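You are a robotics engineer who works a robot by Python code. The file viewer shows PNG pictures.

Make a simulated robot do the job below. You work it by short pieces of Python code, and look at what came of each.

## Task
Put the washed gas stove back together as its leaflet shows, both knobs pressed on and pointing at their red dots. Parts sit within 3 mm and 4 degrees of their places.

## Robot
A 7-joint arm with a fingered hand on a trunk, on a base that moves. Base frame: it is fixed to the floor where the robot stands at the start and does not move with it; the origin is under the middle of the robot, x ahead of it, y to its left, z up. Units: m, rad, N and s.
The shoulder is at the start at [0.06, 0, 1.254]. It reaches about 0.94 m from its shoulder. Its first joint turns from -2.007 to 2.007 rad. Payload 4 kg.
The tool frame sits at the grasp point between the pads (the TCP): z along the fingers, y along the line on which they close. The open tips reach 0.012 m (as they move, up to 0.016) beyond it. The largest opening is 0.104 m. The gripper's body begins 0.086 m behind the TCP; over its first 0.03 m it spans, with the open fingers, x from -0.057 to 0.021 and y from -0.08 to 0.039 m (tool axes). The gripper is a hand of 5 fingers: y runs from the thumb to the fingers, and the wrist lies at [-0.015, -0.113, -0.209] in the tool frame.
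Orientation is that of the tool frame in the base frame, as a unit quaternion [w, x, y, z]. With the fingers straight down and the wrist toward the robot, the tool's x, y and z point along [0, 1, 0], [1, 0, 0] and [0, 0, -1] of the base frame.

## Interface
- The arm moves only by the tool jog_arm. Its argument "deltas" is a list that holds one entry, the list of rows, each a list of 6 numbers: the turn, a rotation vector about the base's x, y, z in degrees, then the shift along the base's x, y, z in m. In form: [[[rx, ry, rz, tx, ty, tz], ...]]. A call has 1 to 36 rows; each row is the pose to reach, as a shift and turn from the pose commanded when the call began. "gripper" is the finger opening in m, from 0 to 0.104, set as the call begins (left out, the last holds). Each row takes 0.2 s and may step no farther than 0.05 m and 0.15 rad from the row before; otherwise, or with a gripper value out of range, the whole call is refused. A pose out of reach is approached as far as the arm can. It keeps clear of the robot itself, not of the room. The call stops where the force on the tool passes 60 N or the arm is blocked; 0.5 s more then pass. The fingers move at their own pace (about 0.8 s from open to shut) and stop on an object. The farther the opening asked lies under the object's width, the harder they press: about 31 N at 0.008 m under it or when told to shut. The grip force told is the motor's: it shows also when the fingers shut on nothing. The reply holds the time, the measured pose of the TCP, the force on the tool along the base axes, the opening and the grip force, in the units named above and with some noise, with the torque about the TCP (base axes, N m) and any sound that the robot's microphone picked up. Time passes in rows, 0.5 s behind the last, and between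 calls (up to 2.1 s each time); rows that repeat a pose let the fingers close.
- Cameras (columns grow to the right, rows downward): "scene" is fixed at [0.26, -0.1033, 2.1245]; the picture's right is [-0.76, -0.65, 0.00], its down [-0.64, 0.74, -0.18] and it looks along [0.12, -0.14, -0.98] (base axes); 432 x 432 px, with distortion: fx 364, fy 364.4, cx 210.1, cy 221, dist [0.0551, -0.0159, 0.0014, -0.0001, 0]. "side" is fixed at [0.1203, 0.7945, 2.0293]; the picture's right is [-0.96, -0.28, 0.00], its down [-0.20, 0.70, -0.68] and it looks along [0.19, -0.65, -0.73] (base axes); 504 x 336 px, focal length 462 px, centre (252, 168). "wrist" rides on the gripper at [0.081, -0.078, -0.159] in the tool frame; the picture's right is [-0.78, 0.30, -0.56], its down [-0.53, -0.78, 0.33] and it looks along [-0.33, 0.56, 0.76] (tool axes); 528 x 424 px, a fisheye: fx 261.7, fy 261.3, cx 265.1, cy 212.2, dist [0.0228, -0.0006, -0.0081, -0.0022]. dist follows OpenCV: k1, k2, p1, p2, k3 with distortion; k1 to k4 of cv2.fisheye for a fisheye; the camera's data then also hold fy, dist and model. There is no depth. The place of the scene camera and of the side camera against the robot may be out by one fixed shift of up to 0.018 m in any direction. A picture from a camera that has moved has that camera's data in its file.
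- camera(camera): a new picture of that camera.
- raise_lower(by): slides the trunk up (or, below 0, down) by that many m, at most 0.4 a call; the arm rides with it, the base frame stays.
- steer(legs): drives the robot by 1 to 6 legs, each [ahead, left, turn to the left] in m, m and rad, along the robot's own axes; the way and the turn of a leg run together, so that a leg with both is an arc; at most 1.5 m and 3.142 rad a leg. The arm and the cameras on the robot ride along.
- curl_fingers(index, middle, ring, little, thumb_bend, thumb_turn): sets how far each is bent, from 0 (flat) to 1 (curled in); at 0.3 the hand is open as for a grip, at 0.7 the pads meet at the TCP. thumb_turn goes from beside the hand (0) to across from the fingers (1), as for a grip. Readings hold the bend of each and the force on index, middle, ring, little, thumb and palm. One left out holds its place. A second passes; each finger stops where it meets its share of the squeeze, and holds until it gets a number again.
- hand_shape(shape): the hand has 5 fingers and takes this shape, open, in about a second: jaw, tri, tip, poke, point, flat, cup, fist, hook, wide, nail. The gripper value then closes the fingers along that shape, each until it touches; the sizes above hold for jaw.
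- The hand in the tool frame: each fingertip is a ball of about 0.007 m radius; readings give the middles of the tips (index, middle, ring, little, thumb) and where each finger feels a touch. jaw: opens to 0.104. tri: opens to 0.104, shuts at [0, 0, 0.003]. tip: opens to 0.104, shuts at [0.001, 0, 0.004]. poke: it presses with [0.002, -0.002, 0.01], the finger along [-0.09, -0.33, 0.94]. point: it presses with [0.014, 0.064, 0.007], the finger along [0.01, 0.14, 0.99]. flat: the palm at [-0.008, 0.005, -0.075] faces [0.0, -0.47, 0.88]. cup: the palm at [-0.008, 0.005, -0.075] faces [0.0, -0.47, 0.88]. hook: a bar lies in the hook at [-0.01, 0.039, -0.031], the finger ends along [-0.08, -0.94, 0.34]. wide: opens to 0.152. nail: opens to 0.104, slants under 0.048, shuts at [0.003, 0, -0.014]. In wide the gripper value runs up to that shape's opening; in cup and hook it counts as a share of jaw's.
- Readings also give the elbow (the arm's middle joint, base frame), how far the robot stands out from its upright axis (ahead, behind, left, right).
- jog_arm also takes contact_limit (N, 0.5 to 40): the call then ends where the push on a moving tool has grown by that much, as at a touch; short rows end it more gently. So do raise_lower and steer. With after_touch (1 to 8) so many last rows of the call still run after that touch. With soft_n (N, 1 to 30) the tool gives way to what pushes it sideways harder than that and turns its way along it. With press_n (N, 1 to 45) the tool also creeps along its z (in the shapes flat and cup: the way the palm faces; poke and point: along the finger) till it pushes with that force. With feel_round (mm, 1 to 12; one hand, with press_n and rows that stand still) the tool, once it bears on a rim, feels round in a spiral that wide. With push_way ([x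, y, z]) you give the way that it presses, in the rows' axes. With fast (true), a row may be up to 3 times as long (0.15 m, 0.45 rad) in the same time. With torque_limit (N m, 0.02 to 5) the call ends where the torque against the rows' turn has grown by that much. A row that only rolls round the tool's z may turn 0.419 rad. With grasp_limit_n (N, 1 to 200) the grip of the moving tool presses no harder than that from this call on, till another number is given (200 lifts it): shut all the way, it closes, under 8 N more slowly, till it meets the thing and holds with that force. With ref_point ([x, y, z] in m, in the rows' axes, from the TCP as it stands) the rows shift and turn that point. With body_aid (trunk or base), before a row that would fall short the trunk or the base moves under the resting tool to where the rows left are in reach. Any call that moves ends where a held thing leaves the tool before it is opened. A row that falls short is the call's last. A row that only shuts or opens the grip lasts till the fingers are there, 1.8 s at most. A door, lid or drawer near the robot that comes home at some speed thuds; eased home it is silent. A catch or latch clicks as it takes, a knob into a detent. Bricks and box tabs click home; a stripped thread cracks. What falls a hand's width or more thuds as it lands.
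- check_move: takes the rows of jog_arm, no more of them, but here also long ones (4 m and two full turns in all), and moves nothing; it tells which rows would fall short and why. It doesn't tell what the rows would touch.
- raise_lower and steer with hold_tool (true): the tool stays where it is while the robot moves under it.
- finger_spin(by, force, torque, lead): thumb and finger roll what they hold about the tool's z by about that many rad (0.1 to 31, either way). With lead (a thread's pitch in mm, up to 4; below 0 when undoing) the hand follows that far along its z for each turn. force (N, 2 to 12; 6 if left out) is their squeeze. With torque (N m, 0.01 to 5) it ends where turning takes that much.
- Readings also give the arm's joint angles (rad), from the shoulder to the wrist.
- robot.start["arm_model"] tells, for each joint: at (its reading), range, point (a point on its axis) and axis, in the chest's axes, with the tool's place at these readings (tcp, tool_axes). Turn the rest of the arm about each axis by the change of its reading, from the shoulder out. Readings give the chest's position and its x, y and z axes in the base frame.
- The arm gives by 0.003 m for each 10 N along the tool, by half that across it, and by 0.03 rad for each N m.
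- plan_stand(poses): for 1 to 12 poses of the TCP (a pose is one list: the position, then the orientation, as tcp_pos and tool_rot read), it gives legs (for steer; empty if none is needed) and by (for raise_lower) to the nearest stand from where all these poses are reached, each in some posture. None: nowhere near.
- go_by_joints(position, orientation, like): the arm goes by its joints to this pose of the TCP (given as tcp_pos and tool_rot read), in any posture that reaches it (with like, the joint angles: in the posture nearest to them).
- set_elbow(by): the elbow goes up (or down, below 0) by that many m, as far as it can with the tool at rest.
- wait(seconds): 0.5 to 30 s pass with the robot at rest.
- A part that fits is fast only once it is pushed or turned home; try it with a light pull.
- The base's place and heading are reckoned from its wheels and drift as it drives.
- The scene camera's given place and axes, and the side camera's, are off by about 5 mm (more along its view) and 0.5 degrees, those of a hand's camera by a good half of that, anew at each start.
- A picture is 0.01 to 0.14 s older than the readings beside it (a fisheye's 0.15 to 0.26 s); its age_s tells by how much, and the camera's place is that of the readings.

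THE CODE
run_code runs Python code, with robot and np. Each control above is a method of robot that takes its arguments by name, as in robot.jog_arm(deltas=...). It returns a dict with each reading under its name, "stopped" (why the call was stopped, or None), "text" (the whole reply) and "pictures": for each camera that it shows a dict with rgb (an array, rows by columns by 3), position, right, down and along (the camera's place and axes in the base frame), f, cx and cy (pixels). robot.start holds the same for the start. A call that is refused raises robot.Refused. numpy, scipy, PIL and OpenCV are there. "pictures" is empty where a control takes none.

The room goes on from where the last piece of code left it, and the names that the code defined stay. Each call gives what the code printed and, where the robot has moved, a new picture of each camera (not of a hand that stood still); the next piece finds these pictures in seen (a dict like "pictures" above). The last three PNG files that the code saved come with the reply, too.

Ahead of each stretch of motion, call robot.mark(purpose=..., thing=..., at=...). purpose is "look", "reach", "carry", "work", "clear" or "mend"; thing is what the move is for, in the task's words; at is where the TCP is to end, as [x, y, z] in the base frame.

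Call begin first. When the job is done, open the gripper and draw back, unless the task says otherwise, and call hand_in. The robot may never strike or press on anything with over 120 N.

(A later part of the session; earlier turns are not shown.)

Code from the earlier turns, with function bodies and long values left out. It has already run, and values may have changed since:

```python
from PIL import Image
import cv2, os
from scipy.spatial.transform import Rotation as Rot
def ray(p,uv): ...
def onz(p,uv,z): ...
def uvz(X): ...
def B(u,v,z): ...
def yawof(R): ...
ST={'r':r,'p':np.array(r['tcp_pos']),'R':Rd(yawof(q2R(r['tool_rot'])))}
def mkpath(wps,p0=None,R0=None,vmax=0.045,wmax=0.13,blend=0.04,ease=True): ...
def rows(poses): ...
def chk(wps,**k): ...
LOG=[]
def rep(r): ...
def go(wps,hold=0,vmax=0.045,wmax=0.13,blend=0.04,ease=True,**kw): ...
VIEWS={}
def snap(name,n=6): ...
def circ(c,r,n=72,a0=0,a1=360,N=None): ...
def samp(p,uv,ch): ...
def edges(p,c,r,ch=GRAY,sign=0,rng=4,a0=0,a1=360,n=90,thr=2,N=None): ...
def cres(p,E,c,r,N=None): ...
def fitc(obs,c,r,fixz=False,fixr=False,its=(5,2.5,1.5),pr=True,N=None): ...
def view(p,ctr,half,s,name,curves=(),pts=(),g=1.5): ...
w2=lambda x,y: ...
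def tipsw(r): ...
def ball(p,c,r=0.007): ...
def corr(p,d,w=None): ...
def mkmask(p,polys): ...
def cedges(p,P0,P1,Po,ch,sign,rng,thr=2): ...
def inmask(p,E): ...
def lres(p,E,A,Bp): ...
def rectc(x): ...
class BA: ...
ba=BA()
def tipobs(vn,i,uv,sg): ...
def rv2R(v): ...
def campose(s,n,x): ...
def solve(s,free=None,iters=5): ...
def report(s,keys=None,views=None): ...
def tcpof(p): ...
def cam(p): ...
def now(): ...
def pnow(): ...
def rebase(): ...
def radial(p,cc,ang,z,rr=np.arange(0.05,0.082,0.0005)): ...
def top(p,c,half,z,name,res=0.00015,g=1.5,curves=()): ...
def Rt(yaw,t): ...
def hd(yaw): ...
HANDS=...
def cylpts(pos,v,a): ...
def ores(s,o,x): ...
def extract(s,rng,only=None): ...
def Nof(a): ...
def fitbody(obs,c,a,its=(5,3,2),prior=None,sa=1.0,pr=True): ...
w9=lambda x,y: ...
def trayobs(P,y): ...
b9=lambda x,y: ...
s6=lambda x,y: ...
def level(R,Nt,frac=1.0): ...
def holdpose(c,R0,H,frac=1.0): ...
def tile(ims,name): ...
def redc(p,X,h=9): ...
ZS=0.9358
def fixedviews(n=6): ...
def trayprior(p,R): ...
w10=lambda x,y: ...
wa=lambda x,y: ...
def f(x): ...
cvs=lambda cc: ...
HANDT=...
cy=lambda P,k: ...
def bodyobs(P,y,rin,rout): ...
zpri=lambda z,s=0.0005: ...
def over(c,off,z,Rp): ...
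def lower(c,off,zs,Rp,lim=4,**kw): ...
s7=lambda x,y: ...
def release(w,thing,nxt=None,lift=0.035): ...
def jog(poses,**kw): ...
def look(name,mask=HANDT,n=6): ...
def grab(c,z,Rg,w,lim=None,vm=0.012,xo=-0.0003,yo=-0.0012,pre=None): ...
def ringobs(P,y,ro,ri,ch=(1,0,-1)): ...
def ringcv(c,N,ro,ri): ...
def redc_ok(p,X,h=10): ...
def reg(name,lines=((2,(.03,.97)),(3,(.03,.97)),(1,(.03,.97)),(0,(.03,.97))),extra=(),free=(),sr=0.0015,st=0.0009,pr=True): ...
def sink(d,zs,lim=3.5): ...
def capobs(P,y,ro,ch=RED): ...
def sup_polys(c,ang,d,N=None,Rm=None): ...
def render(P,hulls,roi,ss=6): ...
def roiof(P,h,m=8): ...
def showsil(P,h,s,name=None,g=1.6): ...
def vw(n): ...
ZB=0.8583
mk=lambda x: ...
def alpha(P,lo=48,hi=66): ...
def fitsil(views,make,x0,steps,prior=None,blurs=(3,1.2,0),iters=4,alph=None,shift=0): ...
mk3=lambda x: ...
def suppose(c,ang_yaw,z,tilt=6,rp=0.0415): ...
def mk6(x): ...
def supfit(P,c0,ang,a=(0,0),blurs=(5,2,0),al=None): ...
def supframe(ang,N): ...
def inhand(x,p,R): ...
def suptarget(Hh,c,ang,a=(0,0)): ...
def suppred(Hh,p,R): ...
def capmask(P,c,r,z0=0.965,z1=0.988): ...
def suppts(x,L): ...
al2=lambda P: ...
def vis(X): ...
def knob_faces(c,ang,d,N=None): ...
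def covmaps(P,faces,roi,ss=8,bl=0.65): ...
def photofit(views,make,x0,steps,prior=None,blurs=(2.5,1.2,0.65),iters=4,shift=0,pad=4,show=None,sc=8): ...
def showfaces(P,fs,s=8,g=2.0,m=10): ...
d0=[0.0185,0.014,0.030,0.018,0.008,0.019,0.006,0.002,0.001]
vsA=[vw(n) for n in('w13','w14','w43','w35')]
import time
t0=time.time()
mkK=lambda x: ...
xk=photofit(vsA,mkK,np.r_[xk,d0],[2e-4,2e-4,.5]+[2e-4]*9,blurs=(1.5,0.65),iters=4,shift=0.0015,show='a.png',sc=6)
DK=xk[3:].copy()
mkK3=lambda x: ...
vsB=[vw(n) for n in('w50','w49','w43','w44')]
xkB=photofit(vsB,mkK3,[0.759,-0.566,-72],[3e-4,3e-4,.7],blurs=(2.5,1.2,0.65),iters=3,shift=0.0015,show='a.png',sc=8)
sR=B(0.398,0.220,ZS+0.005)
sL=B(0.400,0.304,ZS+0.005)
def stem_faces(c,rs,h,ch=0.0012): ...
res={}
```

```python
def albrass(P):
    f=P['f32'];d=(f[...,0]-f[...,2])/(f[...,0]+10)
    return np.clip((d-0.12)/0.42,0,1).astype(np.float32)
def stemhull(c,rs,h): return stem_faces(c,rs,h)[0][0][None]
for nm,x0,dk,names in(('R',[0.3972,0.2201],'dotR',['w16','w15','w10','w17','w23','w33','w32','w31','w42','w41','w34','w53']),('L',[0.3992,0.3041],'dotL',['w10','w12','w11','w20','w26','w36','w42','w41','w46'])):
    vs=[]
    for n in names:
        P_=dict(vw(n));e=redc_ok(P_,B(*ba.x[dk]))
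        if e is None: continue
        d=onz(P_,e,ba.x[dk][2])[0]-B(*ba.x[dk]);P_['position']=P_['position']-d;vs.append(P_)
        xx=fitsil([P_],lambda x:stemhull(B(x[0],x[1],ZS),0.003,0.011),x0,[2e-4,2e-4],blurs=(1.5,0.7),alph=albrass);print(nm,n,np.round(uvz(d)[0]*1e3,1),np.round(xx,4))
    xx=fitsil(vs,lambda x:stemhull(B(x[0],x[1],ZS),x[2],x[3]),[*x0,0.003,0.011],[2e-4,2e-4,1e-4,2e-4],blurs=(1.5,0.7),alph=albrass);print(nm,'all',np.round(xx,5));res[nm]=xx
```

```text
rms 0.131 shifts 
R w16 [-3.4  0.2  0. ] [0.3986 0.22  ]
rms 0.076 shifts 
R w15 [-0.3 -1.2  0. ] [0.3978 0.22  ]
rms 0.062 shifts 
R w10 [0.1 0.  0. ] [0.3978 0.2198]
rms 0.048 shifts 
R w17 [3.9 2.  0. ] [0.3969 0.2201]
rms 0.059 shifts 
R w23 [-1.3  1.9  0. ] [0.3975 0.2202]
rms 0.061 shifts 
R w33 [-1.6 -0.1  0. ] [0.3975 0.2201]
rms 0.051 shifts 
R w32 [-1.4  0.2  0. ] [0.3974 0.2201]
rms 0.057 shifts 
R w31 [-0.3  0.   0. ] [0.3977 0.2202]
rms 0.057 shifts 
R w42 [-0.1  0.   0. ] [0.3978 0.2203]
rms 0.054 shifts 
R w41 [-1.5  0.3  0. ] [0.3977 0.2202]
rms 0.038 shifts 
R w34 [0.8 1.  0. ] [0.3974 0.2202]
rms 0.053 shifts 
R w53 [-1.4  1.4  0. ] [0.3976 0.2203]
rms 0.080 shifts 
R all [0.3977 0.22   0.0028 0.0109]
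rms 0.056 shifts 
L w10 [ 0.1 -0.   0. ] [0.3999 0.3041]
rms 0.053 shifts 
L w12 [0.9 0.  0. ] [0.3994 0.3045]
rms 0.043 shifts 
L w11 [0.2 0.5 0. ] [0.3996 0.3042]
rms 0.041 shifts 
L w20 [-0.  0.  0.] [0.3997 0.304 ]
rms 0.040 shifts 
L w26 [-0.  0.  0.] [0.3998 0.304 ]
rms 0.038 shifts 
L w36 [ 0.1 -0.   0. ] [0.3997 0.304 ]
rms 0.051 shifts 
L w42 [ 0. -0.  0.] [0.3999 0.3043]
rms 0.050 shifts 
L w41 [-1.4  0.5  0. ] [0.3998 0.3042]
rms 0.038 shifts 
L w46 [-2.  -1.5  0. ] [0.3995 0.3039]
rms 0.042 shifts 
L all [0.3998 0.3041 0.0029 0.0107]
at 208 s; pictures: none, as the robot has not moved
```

```python
stR=np.array([0.3977,0.2201]);stL=np.array([0.3998,0.3041])
seenw={}
for r_ in LOG:
    if r_.get('shape')=='tri' and 'fingertips' in r_:
        seenw.setdefault((round(r_['grip_width'],3),r_['grip_force']>3),np.array(r_['fingertips'])[[0,1,4]])
for k in sorted(seenw): print(k,np.round(seenw[k]*1e3,1).tolist())
def knobpose(c,ang,zb,tilt=2.5,xo=0.0035,h=0.0215):
    R=Rt(ang+90,tilt);e=B(np.cos(np.radians(ang)),np.sin(np.radians(ang)),0)
    return c*[1,1,0]-e*xo+[0,0,zb+h]-R@np.array([0,-0.0005,0.0035]),R
for nm,c,a,zb in(('A',B(0.412,-0.3115,0),-101.2,ZB),('B',B(0.753,-0.569,0),-72.5,ZB),('L',B(*stL,0),-1.3,ZS),('R',B(*stR,0),-1.3,ZS)):
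    pg,Rg=knobpose(c,a,zb);print(nm,uvz(pg),yawof(Rg))
    r_=robot.check_move(deltas=[rows([(ST['p']+[0,0,0.06],ST['R']),(pg*[1,1,0]+[0,0,1.05],Rg),(pg,Rg)])]);print(r_['text'][:600])
```

```text
(0.0, True) [[9.3, 5.8, 3.6], [-9.2, 5.0, 3.2], [-0.7, -5.1, 1.9]]
(0.002, True) [[8.6, 6.2, 4.5], [-9.7, 6.0, 3.5], [-0.1, -6.0, 1.8]]
(0.012, False) [[8.5, 14.8, 4.2], [-8.5, 14.1, 3.1], [-0.4, -12.1, 1.6]]
(0.013, False) [[6.8, 10.9, 2.6], [-8.2, 10.4, 2.8], [1.0, -9.8, 0.7]]
(0.014, False) [[7.8, 14.1, 4.1], [-8.7, 12.9, 4.1], [0.4, -15.0, 2.2]]
(0.017, False) [[8.8, 16.0, 3.8], [-9.0, 16.1, 4.3], [-0.2, -15.7, 3.6]]
(0.025, False) [[9.0, 20.2, 4.7], [-9.2, 19.9, 4.3], [0.6, -21.3, 2.7]]
(0.026, False) [[8.5, 20.3, 3.7], [-8.8, 20.4, 3.8], [0.0, -20.2, 3.2]]
(0.036, True) [[9.2, 23.5, 3.9], [-8.6, 24.7, 4.2], [-0.5, -27.9, 3.2]]
(0.037, True) [[9.0, 23.3, 4.0], [-9.2, 24.4, 2.9], [-0.6, -28.4, 2.8]]
(0.038, True) [[9.2, 23.5, 3.9], [-8.8, 25.1, 3.5], [-0.3, -28.1, 3.6]]
(0.039, True) [[8.0, 24.8, 4.2], [-7.8, 25.6, 4.0], [-0.2, -29.0, 3.3]]
(0.043, True) [[8.4, 26.1, 3.8], [-7.6, 29.0, 4.3], [1.8, -32.9, 3.2]]
(0.044, True) [[9.6, 28.0, 4.0], [-7.6, 29.0, 4.3], [1.4, -33.7, 3.6]]
(0.046, True) [[9.6, 28.0, 4.0], [-9.4, 30.3, 4.0], [1.4, -33.7, 3.6]]
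(0.049, True) [[9.5, 29.9, 4.8], [-8.6, 30.7, 4.9], [0.1, -35.0, 3.4]]
(0.05, True) [[9.5, 29.9, 4.8], [-8.6, 30.7, 4.9], [1.2, -35.2, 3.7]]
(0.051, True) [[8.7, 31.2, 3.8], [-9.1, 33.4, 4.5], [2.2, -35.0, 2.7]]
(0.052, True) [[9.7, 32.2, 4.1], [-9.3, 33.5, 4.2], [-0.6, -34.8, 2.7]]
(0.058, False) [[9.0, 36.1, 4.1], [-8.7, 35.8, 4.1], [0.3, -37.5, 3.4]]
(0.06, False) [[9.6, 36.7, 3.5], [-10.2, 36.7, 4.5], [0.1, -37.8, 2.1]]
(0.06, True) [[8.6, 36.5, 3.7], [-8.5, 37.6, 3.7], [-0.2, -38.8, 2.7]]
(0.062, False) [[8.5, 36.9, 4.6], [-9.0, 37.8, 3.8], [1.2, -39.0, 2.9]]
(0.062, True) [[8.6, 36.5, 3.7], [-8.5, 37.6, 3.7], [-0.1, -39.8, 3.1]]
(0.064, False) [[7.4, 38.6, 4.8], [-9.2, 38.4, 3.8], [-0.1, -39.9, 3.3]]
(0.071, False) [[8.5, 41.8, 3.8], [-9.4, 42.0, 4.0], [-0.4, -42.7, 3.0]]
(0.073, False) [[8.5, 42.6, 3.5], [-9.0, 43.9, 3.6], [-0.7, -43.7, 2.9]]
(0.074, False) [[8.4, 42.6, 3.2], [-8.9, 42.8, 4.3], [-0.2, -44.2, 2.1]]
(0.075, False) [[8.0, 43.8, 3.7], [-9.0, 43.4, 4.2], [0.4, -45.1, 2.6]]
(0.078, False) [[8.9, 46.5, 4.2], [-9.4, 46.0, 3.5], [0.0, -47.6, 2.6]]
(0.08, False) [[9.0, 46.3, 3.6], [-8.0, 46.6, 4.3], [0.4, -48.8, 3.0]]
(0.084, False) [[8.0, 48.0, 3.4], [-9.7, 47.8, 4.8], [0.1, -49.1, 3.1]]
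(0.089, False) [[9.0, 50.4, 4.6], [-9.8, 51.1, 3.9], [0.6, -51.7, 3.5]]
A [[ 0.413  -0.3081  0.8833]] -11.2
every row is in reach
fingertips at the last pose, as now bent (base frame): [[0.274, -0.439, 0.879], [0.266, -0.452, 0.881], [0.244, -0.459, 0.948], [0.237, -0.469, 0.953], [0.259, -0.438, 0.88]]
B [[ 0.7523 -0.5656  0.8833]] 17.5
would fall short: row 2, 3 (row 2: joint 4 at its end (1 is at the shoulder); short by 0.016 m and 0.017 rad; no clear posture reaches the last pose from here; it does with the base 0.071 m ahead and -0.071 to the left; with body_aid the robot looks for a place from which the rows are in reach)
fingertips at the last pose, as now bent (base frame): [[0.486, -0.802, 0.879], [0.485, -0.818, 0.881], [0.47, -0.835, 0.948], [0.468, -0.847, 0.953], [0.472, -0.809, 0.88]]
L [[0.3963 0.3045 0.9608]] 88.7
every row is in reach
fingertips at the last pose, as now bent (base frame): [[0.478, 0.138, 0.957], [0.493, 0.132, 0.958], [0.503, 0.112, 1.025], [0.514, 0.107, 1.03], [0.48, 0.122, 0.957]]
R [[0.3942 0.2205 0.9608]] 88.7
every row is in reach
fingertips at the last pose, as now bent (base frame): [[0.444, 0.061, 0.957], [0.459, 0.055, 0.958], [0.469, 0.035, 1.025], [0.48, 0.03, 1.03], [0.446, 0.046, 0.957]]
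at 208 s; pictures: scene, wrist, side
```

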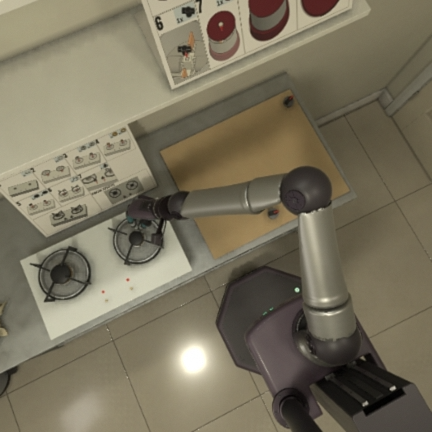

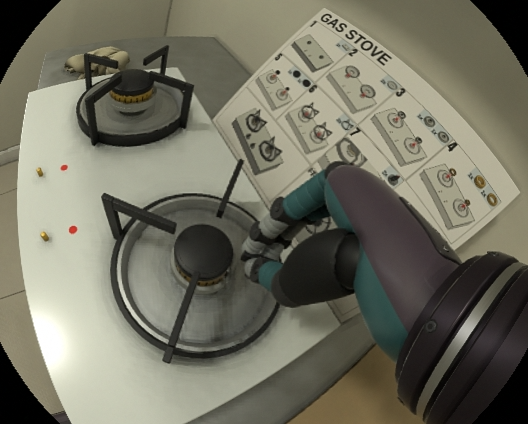

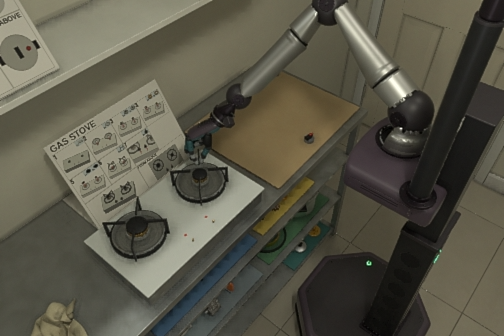

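```python
r=release(0.030,'pan support',lift=0.04)
pg,Rg=knobpose(B(0.412,-0.3115,0),-101.2,ZB,tilt=2.8)
robot.mark(purpose='reach',thing='knob',at=pg.tolist())
wps=[(B(0.535,0.03,1.055),None),(pg+[0,0.0,0.075],Rg),(pg+[0,0,0.026],Rg)]
r=go(wps,hold=4,vmax=0.045,wmax=0.13,blend=0.04)
P,p,R=look('w54',HANDT)
view(P,np.array([264,212]),(264,212),2,'w.png');
Image.fromarray(showfaces(P,mkK3([0.412,-0.3115,-101.2]),8,m=25)).save('a.png')
```

```text
t 210.2 stop: None | uvz [0.5552 0.1053 1.0399] yaw 40.2 tilt [-7.13 15.65] err mm [-0.5 -2.2 -1.1]
   F [-0.3  0.3 -0.3] T [-0.03 -0.    0.01] w 0.0313 gf 0.1 ff [0.0, 0.0, 0.1, 0.1, 0.0, 0.0] q [0.199, 0.988, 0.794, 1.663, -0.405, 0.119, -0.103]
   >> joints allow a turn about the tool's z of: [3.142, -2.443]
t 214.4 stop: None | uvz [ 0.4146 -0.3091  0.9094] yaw -11.0 tilt [ 2.84 -0.69] err mm [ 1.6 -0.9  0.1]
   F [-0.5  1.6  0.5] T [ 0.    0.   -0.02] w 0.0312 gf 0.0 ff [0.0, 0.0, 0.0, 0.1, 0.0, 0.0] q [0.565, 0.948, 0.143, 2.3, -0.134, -0.771, -0.206]
   >> mean force: [0.16, -0.38, -0.24]
   >> joints allow a turn about the tool's z of: [6.109, -0.698]
view w54 cmd-meas mm [-0.6  1.2 -1.6]
w.png origin (0, 0) scale 2
at 214 s; pictures: scene, wrist, side, w.png, a.png
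```

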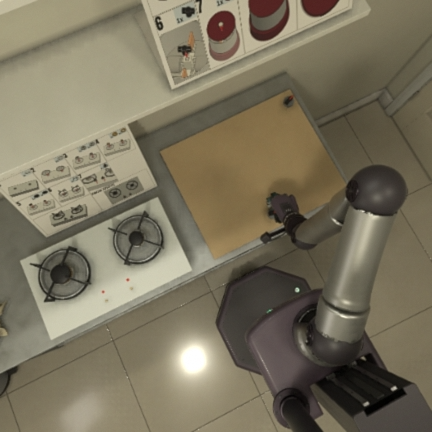

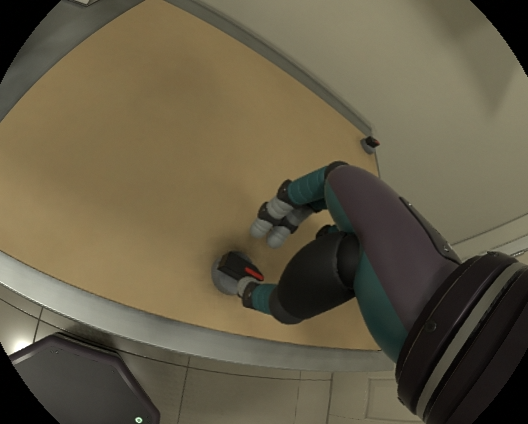

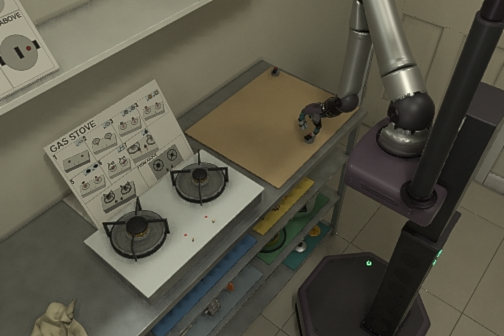

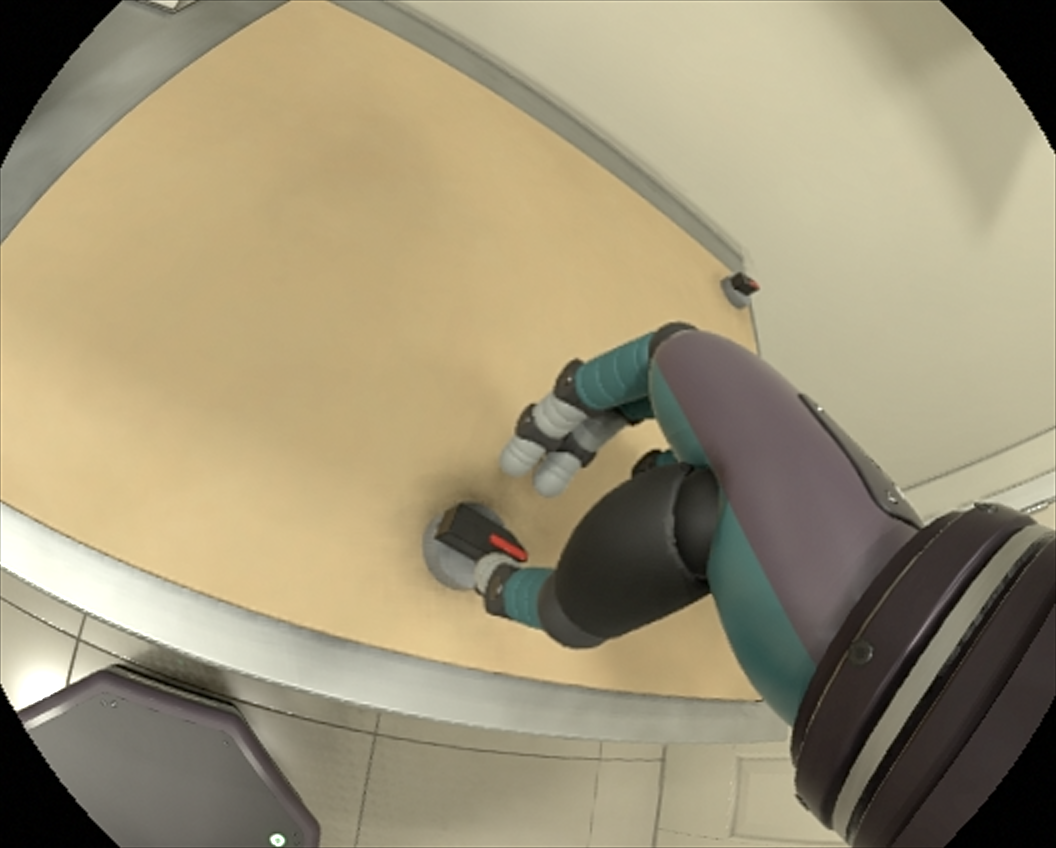

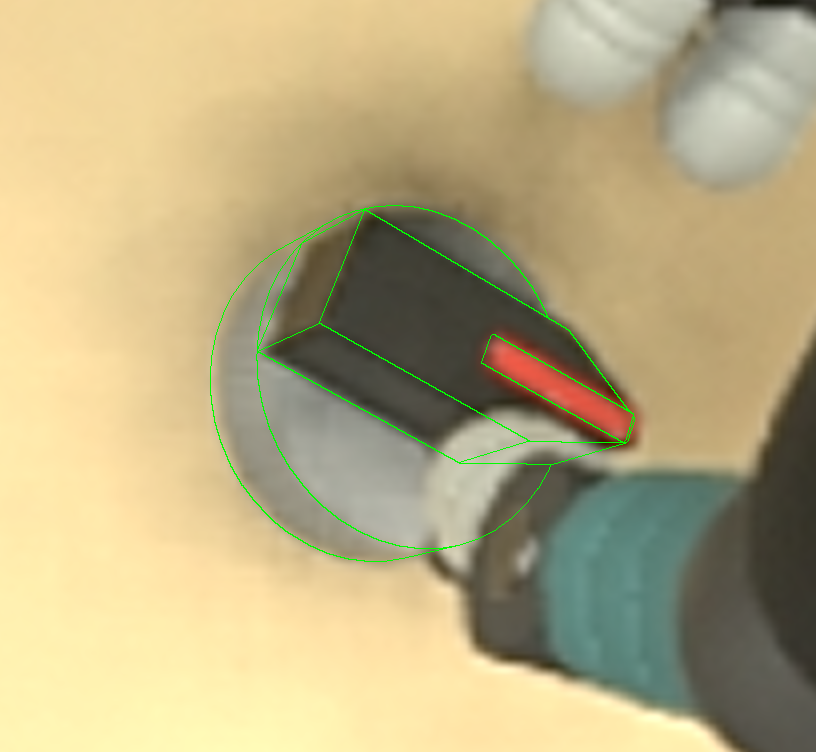

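```python
def setmask(P,polys):
    m=np.ones(P['rgb'].shape[:2],np.uint8)
    for q in polys: cv2.fillPoly(m,[np.round(np.asarray(q,float)/2).astype(np.int32)],0)
    P['mask']=m
TH30=[(468,576),(475,556),(495,547),(512,556),(524,563),(560,560),(600,640),(490,625),(476,598)]
setmask(P,[TH30])
xa=photofit([P],mkK3,[0.412,-0.3115,-101.2],[2e-4,2e-4,.5],blurs=(1.2,0.65),iters=3,show='a.png');print(xa)
pg,Rg=knobpose(B(xa[0],xa[1],0),xa[2],ZB,tilt=2.8,h=0.0222)
r=go([(pg+[0,0,0.012],Rg),(pg,Rg)],vmax=0.010,blend=0.008)
assert r['stopped'] is None and max(r['finger forces'])<1.5
r=jog([(pg,Rg)]*3,gripper=0.0);print(r['fingertips'])
P,p,R=look('w55',HANDS)
Image.fromarray(showfaces(P,mkK3(xa),8,m=25)).save('b.png')
view(P,np.array([264,212]),(264,212),2,'w.png');
```

```text
rms 0.280 shifts  sd [0.     0.     0.1504]
[   0.412    -0.3124 -101.449 ]
t 215.7 stop: None | uvz [ 0.4136 -0.3087  0.8831] yaw -11.6 tilt [ 2.6  -0.81] err mm [ 0.6  0.3 -0.9]
   F [0.2 0.6 0.7] T [ 0.   -0.01 -0.01] w 0.0312 gf 0.1 ff [0.0, 0.0, 0.1, 0.1, 0.0, 0.1] q [0.553, 1.047, 0.133, 2.257, -0.126, -0.829, -0.213]
   >> joints allow a turn about the tool's z of: [5.934, -5.76]
t 217.5 stop: None | uvz [ 0.4138 -0.3089  0.8831] yaw -11.6 tilt [ 2.6  -0.81] err mm [ 0.8  0.1 -0.9]
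   F [ 0.4 -0.5  0.5] T [-0.    0.01  0.05] w 0.0052 gf 31.2 ff [15.9, 13.9, 0.0, 0.0, 30.1, 0.0] q [0.553, 1.047, 0.133, 2.255, -0.126, -0.829, -0.213]
   >> mean force: [-0.03, 0.0, 0.71]
   >> touch: [[0.0082, 0.0053, 0.004], [-0.008, 0.0037, 0.0034], -, -, [0.001, -0.0087, 0.0033]]
   >> joints allow a turn about the tool's z of: [5.934, -5.76]
[[0.0081, 0.01, 0.0043], [-0.0096, 0.0083, 0.0037], [-0.0253, -0.0072, -0.0623], [-0.0352, -0.0084, -0.0674], [0.0003, -0.0127, 0.002]]
view w55 cmd-meas mm [ 0.  -0.2  1.1]
w.png origin (0, 0) scale 2
at 218 s; pictures: scene, wrist, side, a.png, b.png, w.png
```

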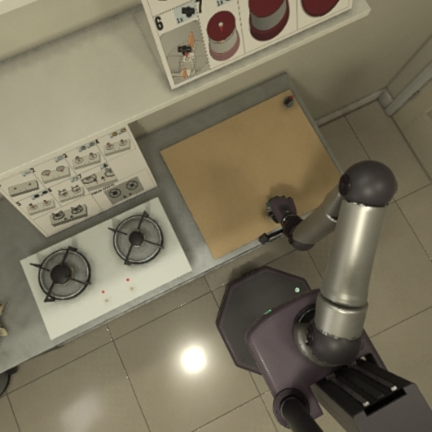

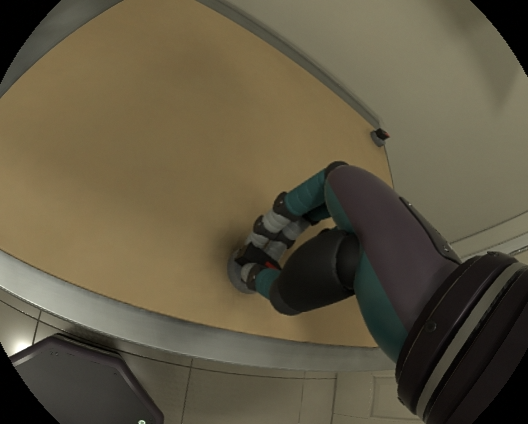

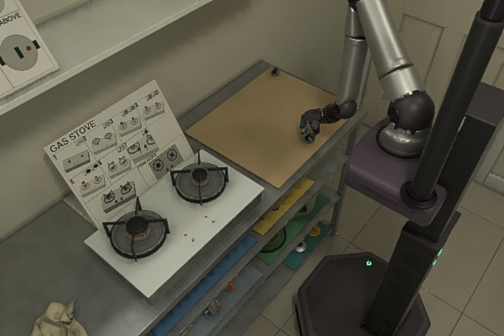

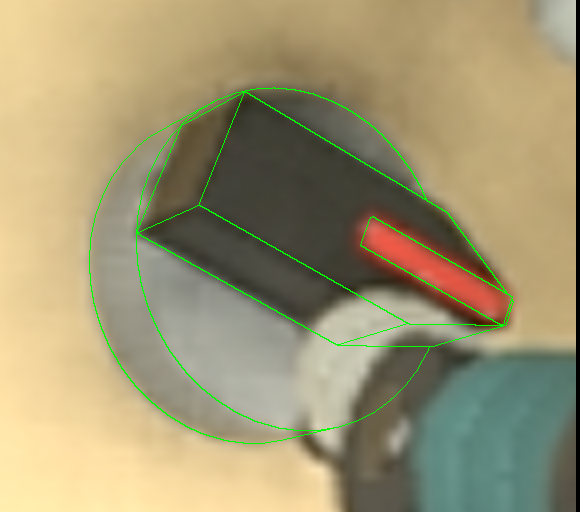

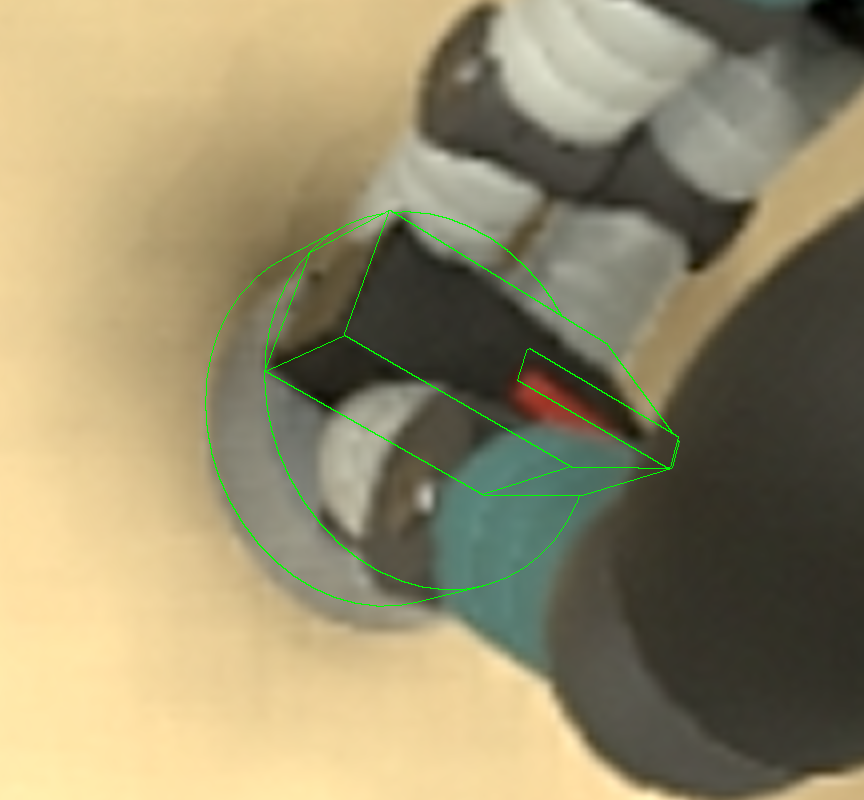

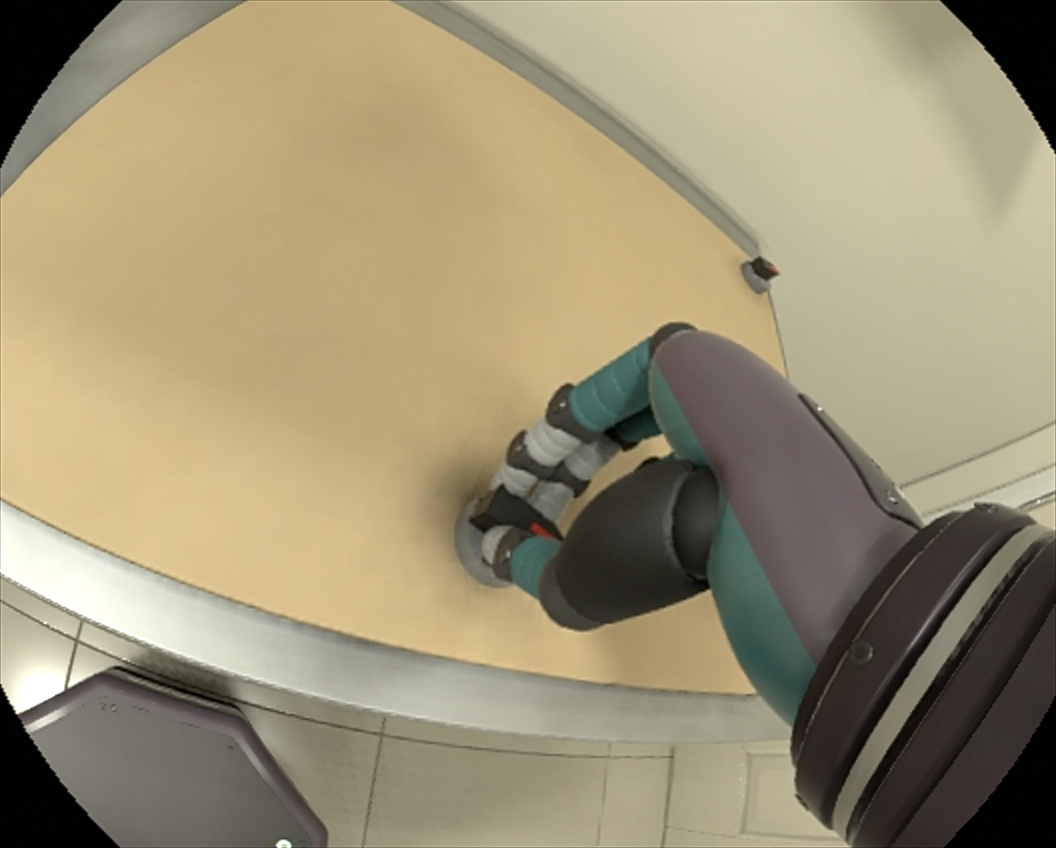

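```python
roi=roiof(P,np.concatenate([f_[0] for f_ in mkK3(xa)]),25);print(roi)
zp=lambda L:(np.array(L,float)+.5)/8-.5+np.array(roi[:2])
THK=zp([(305,470),(315,410),(350,380),(400,368),(455,378),(490,412),(540,412),(600,420),(632,425),(640,380),(700,290),(860,200),(860,790),(540,790),(520,680),(440,625),(380,610),(340,560),(310,520)])
FIK=zp([(352,222),(410,130),(560,200),(690,270),(620,385),(590,440),(400,330),(370,250)])
FIKm=[zp([(340,225),(400,110),(560,150),(760,200),(640,385),(605,345),(520,270),(400,205),(375,215)]),zp([(488,255),(540,195),(565,205),(520,290)])]
def kmask(P,extra=()):
    m=np.ones(P['rgb'].shape[:2],np.uint8)
    for q in [THK]+FIKm+list(extra): cv2.fillPoly(m,[np.round(q*8).astype(np.int32)],0,shift=3)
    P['mask']=m
def withfingers(P,fs):
    X=P['position']+0.15*ray(P,FIK)
    return fs[:2]+[(X,None)]+fs[2:]
kmask(P)
xa2=photofit([P],lambda x:withfingers(P,mkK3(x)),xa+[-0.0015,0,-2],[2e-4,2e-4,.5],blurs=(1.2,0.65),iters=4);print(xa2)
o=showfaces(P,mkK3(xa2),10,m=12);Image.fromarray(o).save('a.png')
HK=(R.T@(B(xa2[0],xa2[1],ZB)-p),R.T@supframe(xa2[2],[0,0,1.]));print(HK)
```

```text
(201, 215, 310, 315)
rms 0.409 shifts  sd [0.     0.     0.1863]
[   0.4102   -0.3125 -108.2166]
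(array([-0.0042, -0.0032,  0.0245]), array([[-0.9933, -0.1155, -0.0021],
       [-0.1155,  0.9921,  0.0492],
       [-0.0036,  0.0491, -0.9988]]))
at 218 s; pictures: a.png
```

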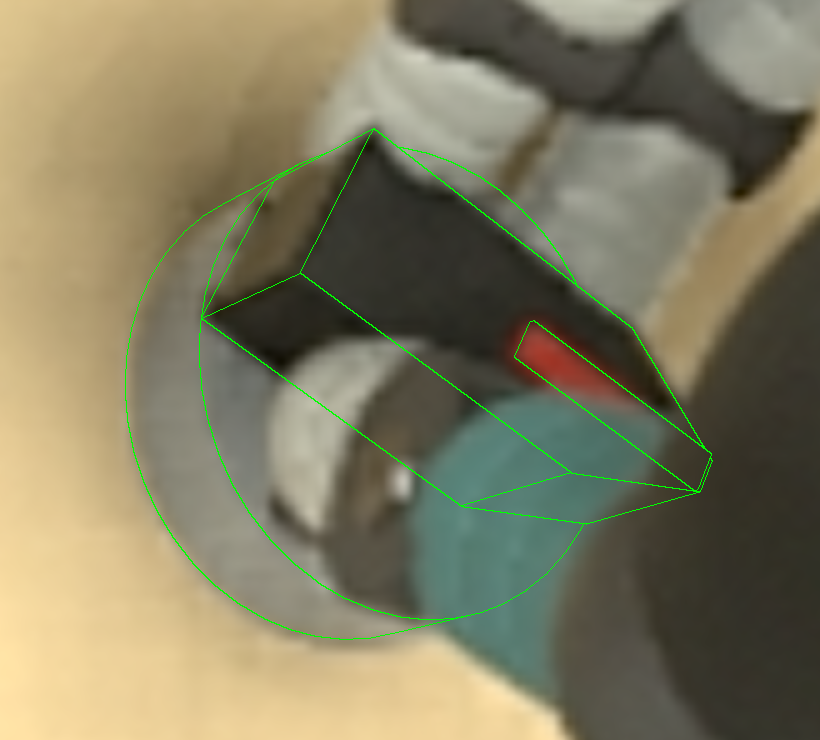

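```python
def knobpred(Hh,p,R): return suppred(Hh,p,R)
pT,RT=suptarget(HK,B(*stL,ZS+0.011+0.036),-1.3);print(uvz(pT),yawof(RT))
p0,R0=ST['p'].copy(),ST['R'].copy()
rv=Rot.from_matrix(RT@R0.T).as_rotvec();print(np.degrees(rv));Rf=lambda f:Rot.from_rotvec(f*rv).as_matrix()@R0
wps=[(p0+[0,0,0.05],None),(B(0.405,-0.06,1.03),Rf(0.45)),(pT+B(0,-0.04,0.022),RT),(pT,RT)]
pre=[(p0+[0,0,z],R0) for z in(0.006,)]
ps=pre+mkpath(wps,p0=pre[-1][0],R0=R0,vmax=0.042,wmax=0.125,blend=0.035)
print(len(ps));print(robot.check_move(deltas=[rows(ps)])['text'][:400])
for q,Rq in ps[::2]: print(np.round(uvz(q)[0],3),round(yawof(Rq)))
```

```text
[[0.3954 0.3057 1.0074]] 95.34086286237033
[ -0.       0.     106.9166]
20
every row is in reach
fingertips at the last pose, as now bent (base frame): [[0.479, 0.144, 1.003], [0.494, 0.137, 1.003], [0.504, 0.115, 1.068], [0.514, 0.11, 1.074], [0.478, 0.12, 1.004]]
[ 0.413 -0.309  0.889] -12
[ 0.412 -0.288  0.941] -8
[ 0.41  -0.217  0.969] 6
[ 0.408 -0.147  0.996] 20
[ 0.406 -0.076  1.023] 33
[ 0.403 -0.002  1.03 ] 47
[0.401 0.074 1.03 ] 61
[0.399 0.15  1.03 ] 74
[0.397 0.226 1.029] 88
[0.395 0.292 1.015] 95
at 218 s; pictures: scene, wrist, side
```

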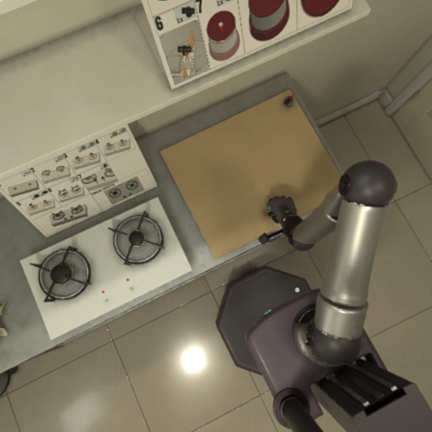

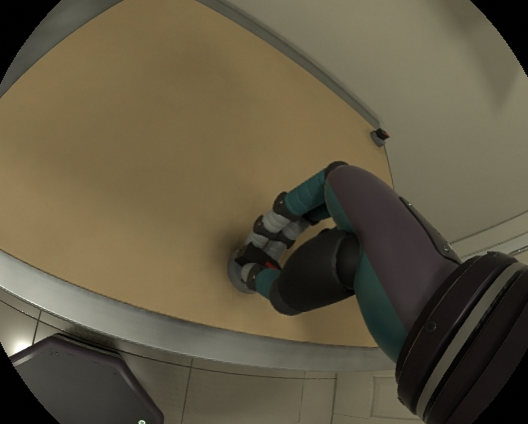

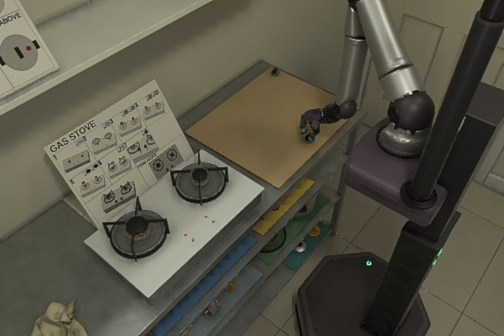

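```python
pT,RT=suptarget(HK,B(*stL,ZS+0.011+0.007),-1.3)
wps=[(p0+[0,0,0.05],None),(B(0.405,-0.06,1.03),Rf(0.45)),(pT+B(0,-0.06,0.05),Rf(0.97)),(pT+[0,0,0.02],RT),(pT,RT)]
ps=pre+mkpath(wps,p0=pre[-1][0],R0=R0,vmax=0.040,wmax=0.12,blend=0.03)
robot.mark(purpose='carry',thing='knob',at=(pT-[0,0,0.017]).tolist())
r=jog(ps+[ps[-1]]*4)
P,p,R=look('w56',HANDS)
xp=suppred(HK,p,R);print(xp)
mkK6=lambda x:knob_faces(B(*x[:3]),x[3],DK,Nof(x[4:6]))
Image.fromarray(showfaces(P,mkK6(xp),8,m=25,g=1.3)).save('a.png')
view(P,np.array([264,212]),(264,212),2,'w.png',g=1.2);
```

```text
t 223.1 stop: None | uvz [0.3954 0.3091 0.9782] yaw 95.2 tilt [-0.21  2.78] err mm [ 0.   3.5 -0.2]
   F [ 0.2 -0.7 -1.2] T [ 0.03 -0.02  0.04] w 0.0052 gf 30.9 ff [14.9, 15.6, 0.1, 0.0, 30.6, 0.0] q [-0.293, 1.218, 0.869, 1.431, -0.567, 0.337, -0.63]
   >> mean force: [0.13, 0.06, -0.4]
   >> touch: [[0.0077, 0.0049, 0.0035], [-0.0088, 0.0046, 0.0047], -, -, [-0.0014, -0.0084, 0.004]]
   >> joints allow a turn about the tool's z of: [3.316, -1.745]
view w56 cmd-meas mm [ 1.5 -1.8  0.7]
[ 0.3982  0.3058  0.9531 -1.4176  0.0031  0.001 ]
w.png origin (0, 0) scale 2
at 223 s; pictures: scene, wrist, side, a.png, w.png
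```

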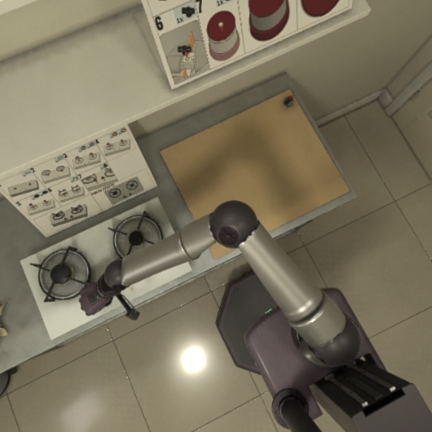

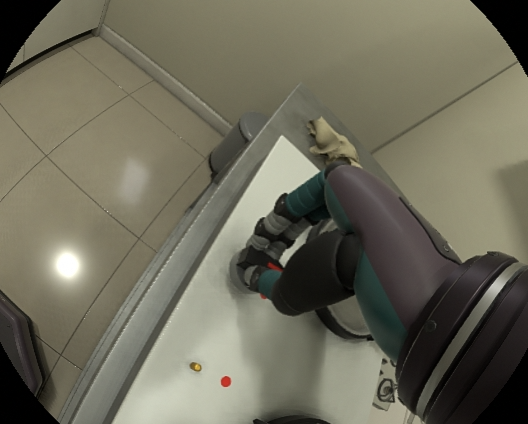

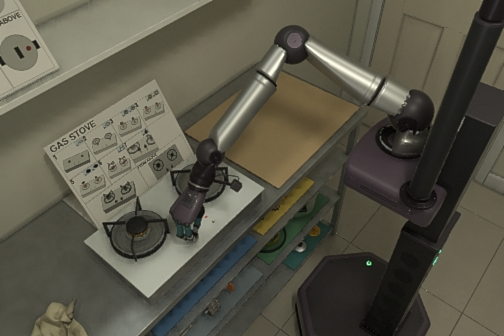

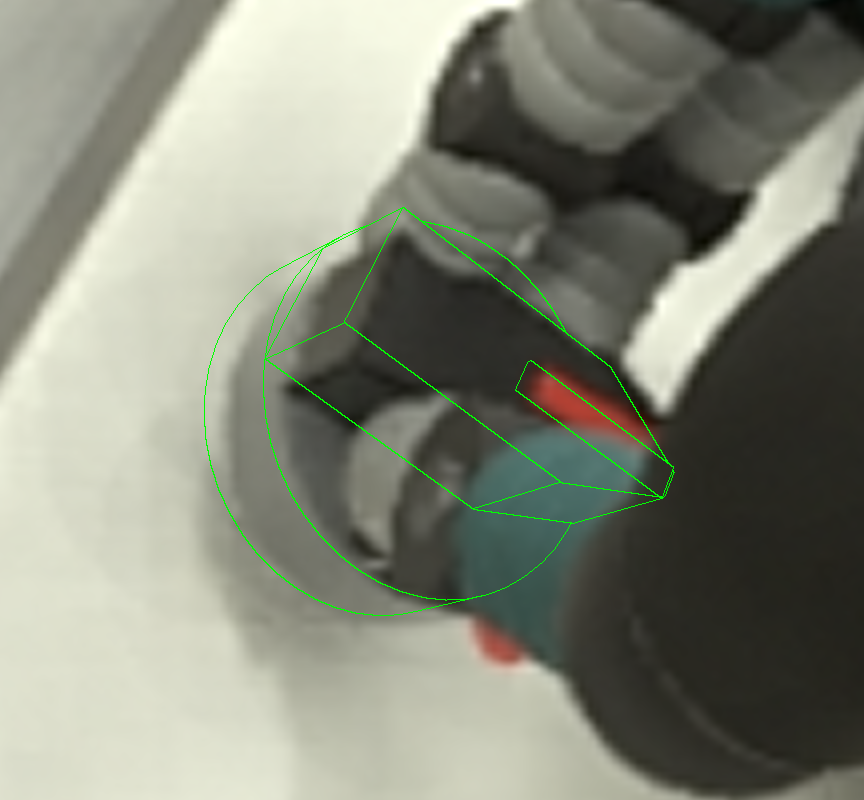

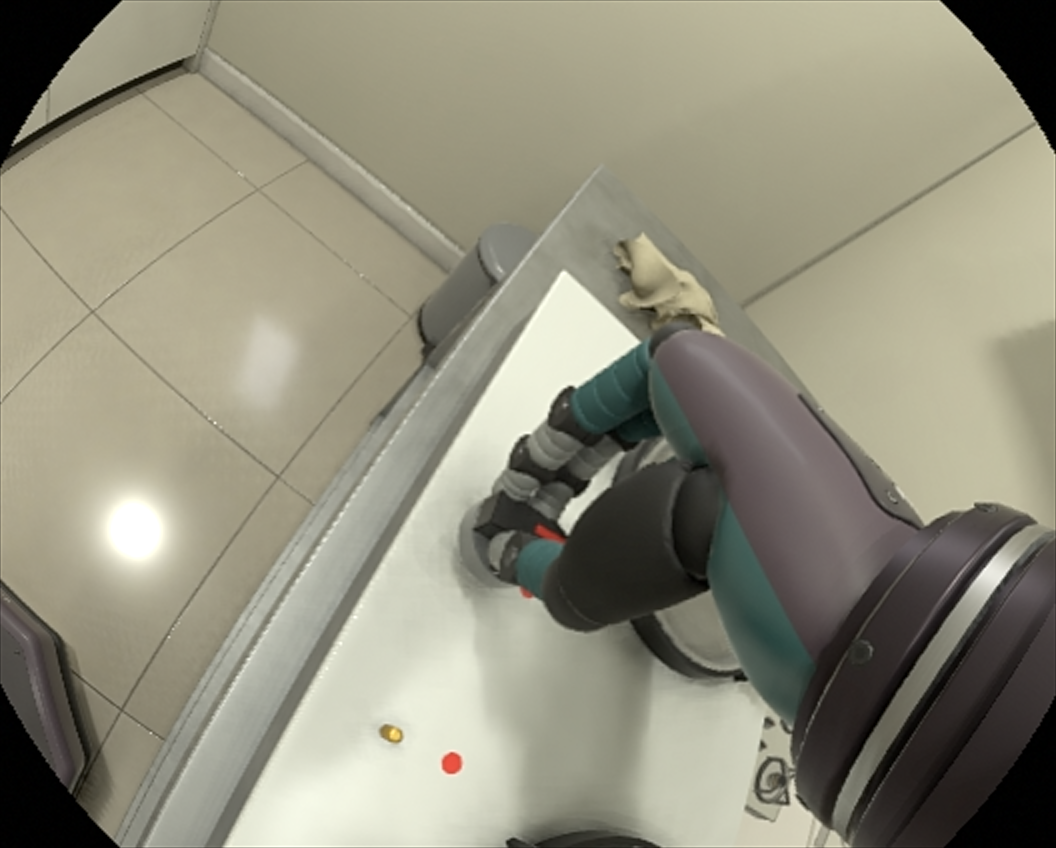

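```python
P=cam(VIEWS['w56']);P['mask']=VIEWS['w56']['mask']
print(redc_ok(P,B(*ba.x['dotL'])),redc_ok(P,B(*ba.x['dotR'])))
P=reg('w56',((2,(.03,.97)),(3,(.03,.97)),(1,(.03,.97))));P['mask']=VIEWS['w56']['mask']
xx=fitsil([P],lambda x:stemhull(B(x[0],x[1],ZS),0.003,0.011),stR,[2e-4,2e-4],blurs=(1.5,0.7),alph=albrass);print('stem R seen at',xx,'expected',stR)
view(P,np.array([250,290]),(60,50),8,'a.png',curves=[circ(B(*ba.x['dotL']),0.004)],g=1.6);
```

```text
None [225.4379 381.1813]
w56 dotR  3 0.31/0.31 | w56 stove 2 5 0.22/0.22 | w56 stove 3 17 -0.18/0.18 | w56 stove 1 4 -0.03/0.06 | 
vw56 [-0.7  0.6  1.  -1.1  0.2  0.1] [1.3 1.3 1.2 0.3 0.3 0.5]
rms 0.075 shifts 
stem R seen at [0.3974 0.2199] expected [0.3977 0.2201]
a.png origin (190, 240) scale 8
at 223 s; pictures: a.png
```

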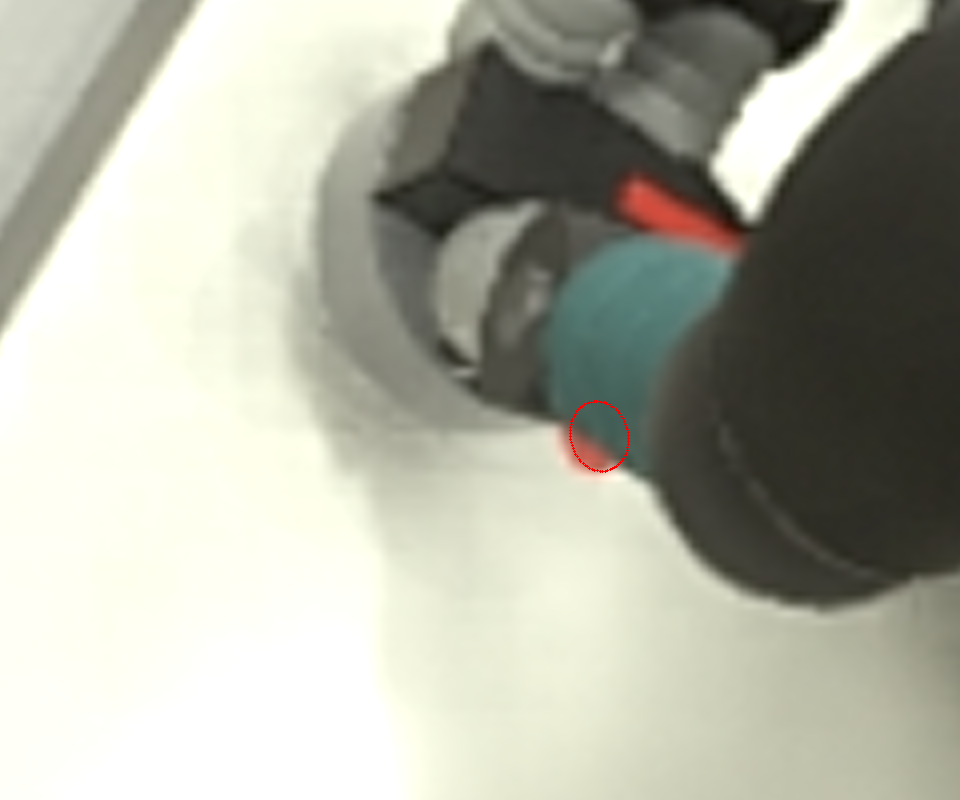

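```python
zq=lambda L,o=(190,240),s=8:(np.array(L,float)+.5)/s-.5+np.array(o)
THK=zq([(428,290),(438,240),(478,200),(530,188),(570,192),(612,215),(640,228),(700,236),(738,240),(760,180),(960,0),(960,800),(555,500),(545,425),(478,412),(438,362)])
FIK=zq([(440,62),(470,0),(760,40),(715,170),(640,220),(480,120)])
FIKm=[zq([(430,50),(460,-40),(860,-40),(760,110),(722,165),(690,135),(618,85),(610,100),(540,92),(500,42),(470,50)])]
kmask(P)
def knobfit(P,p,R,Hh,x0=None,sz=0.0005,sl=0.06,**kw):
    sh=P['position']-VIEWS[kw.pop('name')]['position']
    xp=suppred(Hh,p+sh,R);x0=xp if x0 is None else x0
    top0=R.T@(B(*xp[:3])+0.02*Nof(xp[4:6])-p-sh)
    def pr(x):
        t=R.T@(B(*x[:3])+0.02*Nof(x[4:6])-p-sh)
        return np.r_[(t[2]-top0[2])/sz,(x[4:6]-xp[4:6])/sl]*3
    x=photofit([P],lambda x:withfingers(P,mkK6(x)),x0,[2e-4,2e-4,2e-4,.5,.01,.01],prior=pr,**kw)
    print('bottom',np.round(x[:3],4),'ang %.2f'%x[3],'lean',np.round(np.degrees(x[4:6]),2));return x
xp=suppred(HK,p,R)
x=knobfit(P,p,R,HK,xp+[0.002,-0.0005,0,4,0,0],name='w56',blurs=(1.5,1.0,0.65),iters=4,pad=3)
Image.fromarray(showfaces(P,mkK6(x),12,m=10,g=1.8)).save('a.png')
```

```text
rms 0.347 shifts  sd [0.0001 0.0001 0.0001 0.1744 0.0036 0.0046]
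bottom [0.4006 0.3065 0.9512] ang 4.48 lean [-2.27  1.09]
at 223 s; pictures: a.png
```

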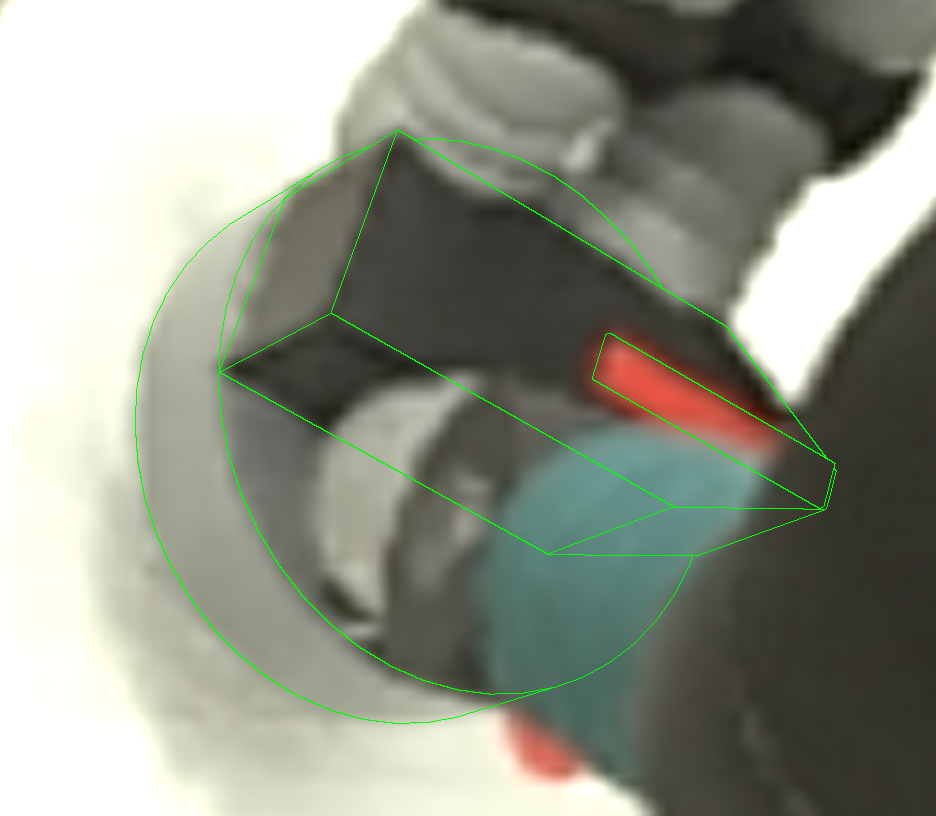

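```python
print(r['fingertips'])
x56=x.copy();T56=(THK.copy(),FIK.copy(),[q.copy() for q in FIKm]);P56=P
# same free fit on the board picture (known height)
THK=zp([(305,470),(315,410),(350,380),(400,368),(455,378),(490,412),(540,412),(600,420),(632,425),(640,380),(700,290),(860,200),(860,790),(540,790),(520,680),(440,625),(380,610),(340,560),(310,520)])
FIK=zp([(352,222),(410,130),(560,200),(690,270),(620,385),(590,440),(400,330),(370,250)])
FIKm=[zp([(340,225),(400,110),(560,150),(760,200),(640,385),(605,345),(520,270),(400,205),(375,215)]),zp([(488,255),(540,195),(565,205),(520,290)])]
P5=cam(VIEWS['w55']);kmask(P5);p5,R5=tcpof(VIEWS['w55'])
for sz in(0.0005,0.005): print('w55',sz,ZB);knobfit(P5,p5,R5,HK,name='w55',sz=sz,blurs=(1.0,0.65),iters=4,pad=3)
THK,FIK,FIKm=T56
for sz in(0.0001,0.005): print('w56',sz);knobfit(P,p,R,HK,x56,name='w56',sz=sz,blurs=(1.0,0.65),iters=4,pad=3)
```

```text
[[0.0067, 0.0087, 0.0035], [-0.0094, 0.0088, 0.0036], [-0.0255, -0.0042, -0.0661], [-0.0365, -0.0059, -0.07], [-0.0018, -0.0145, 0.0012]]
w55 0.0005 0.8583
rms 0.350 shifts  sd [0.0001 0.0001 0.0001 0.2644 0.0059 0.0056]
bottom [ 0.4106 -0.3145  0.8564] ang -109.46 lean [1.63 2.23]
w55 0.005 0.8583
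rms 0.346 shifts  sd [0.0001 0.0002 0.0003 0.2632 0.006  0.0061]
bottom [ 0.4098 -0.3137  0.8582] ang -110.08 lean [1.17 2.79]
w56 0.0001
rms 0.349 shifts  sd [0.0001 0.0001 0.     0.1794 0.0032 0.0043]
bottom [0.4007 0.3067 0.9511] ang 4.54 lean [-2.46  0.69]
w56 0.005
rms 0.341 shifts  sd [0.0001 0.0001 0.0002 0.1825 0.0037 0.0049]
bottom [0.4001 0.3059 0.9524] ang 4.07 lean [-2.13  0.75]
at 223 s; pictures: none, as the robot has not moved
```

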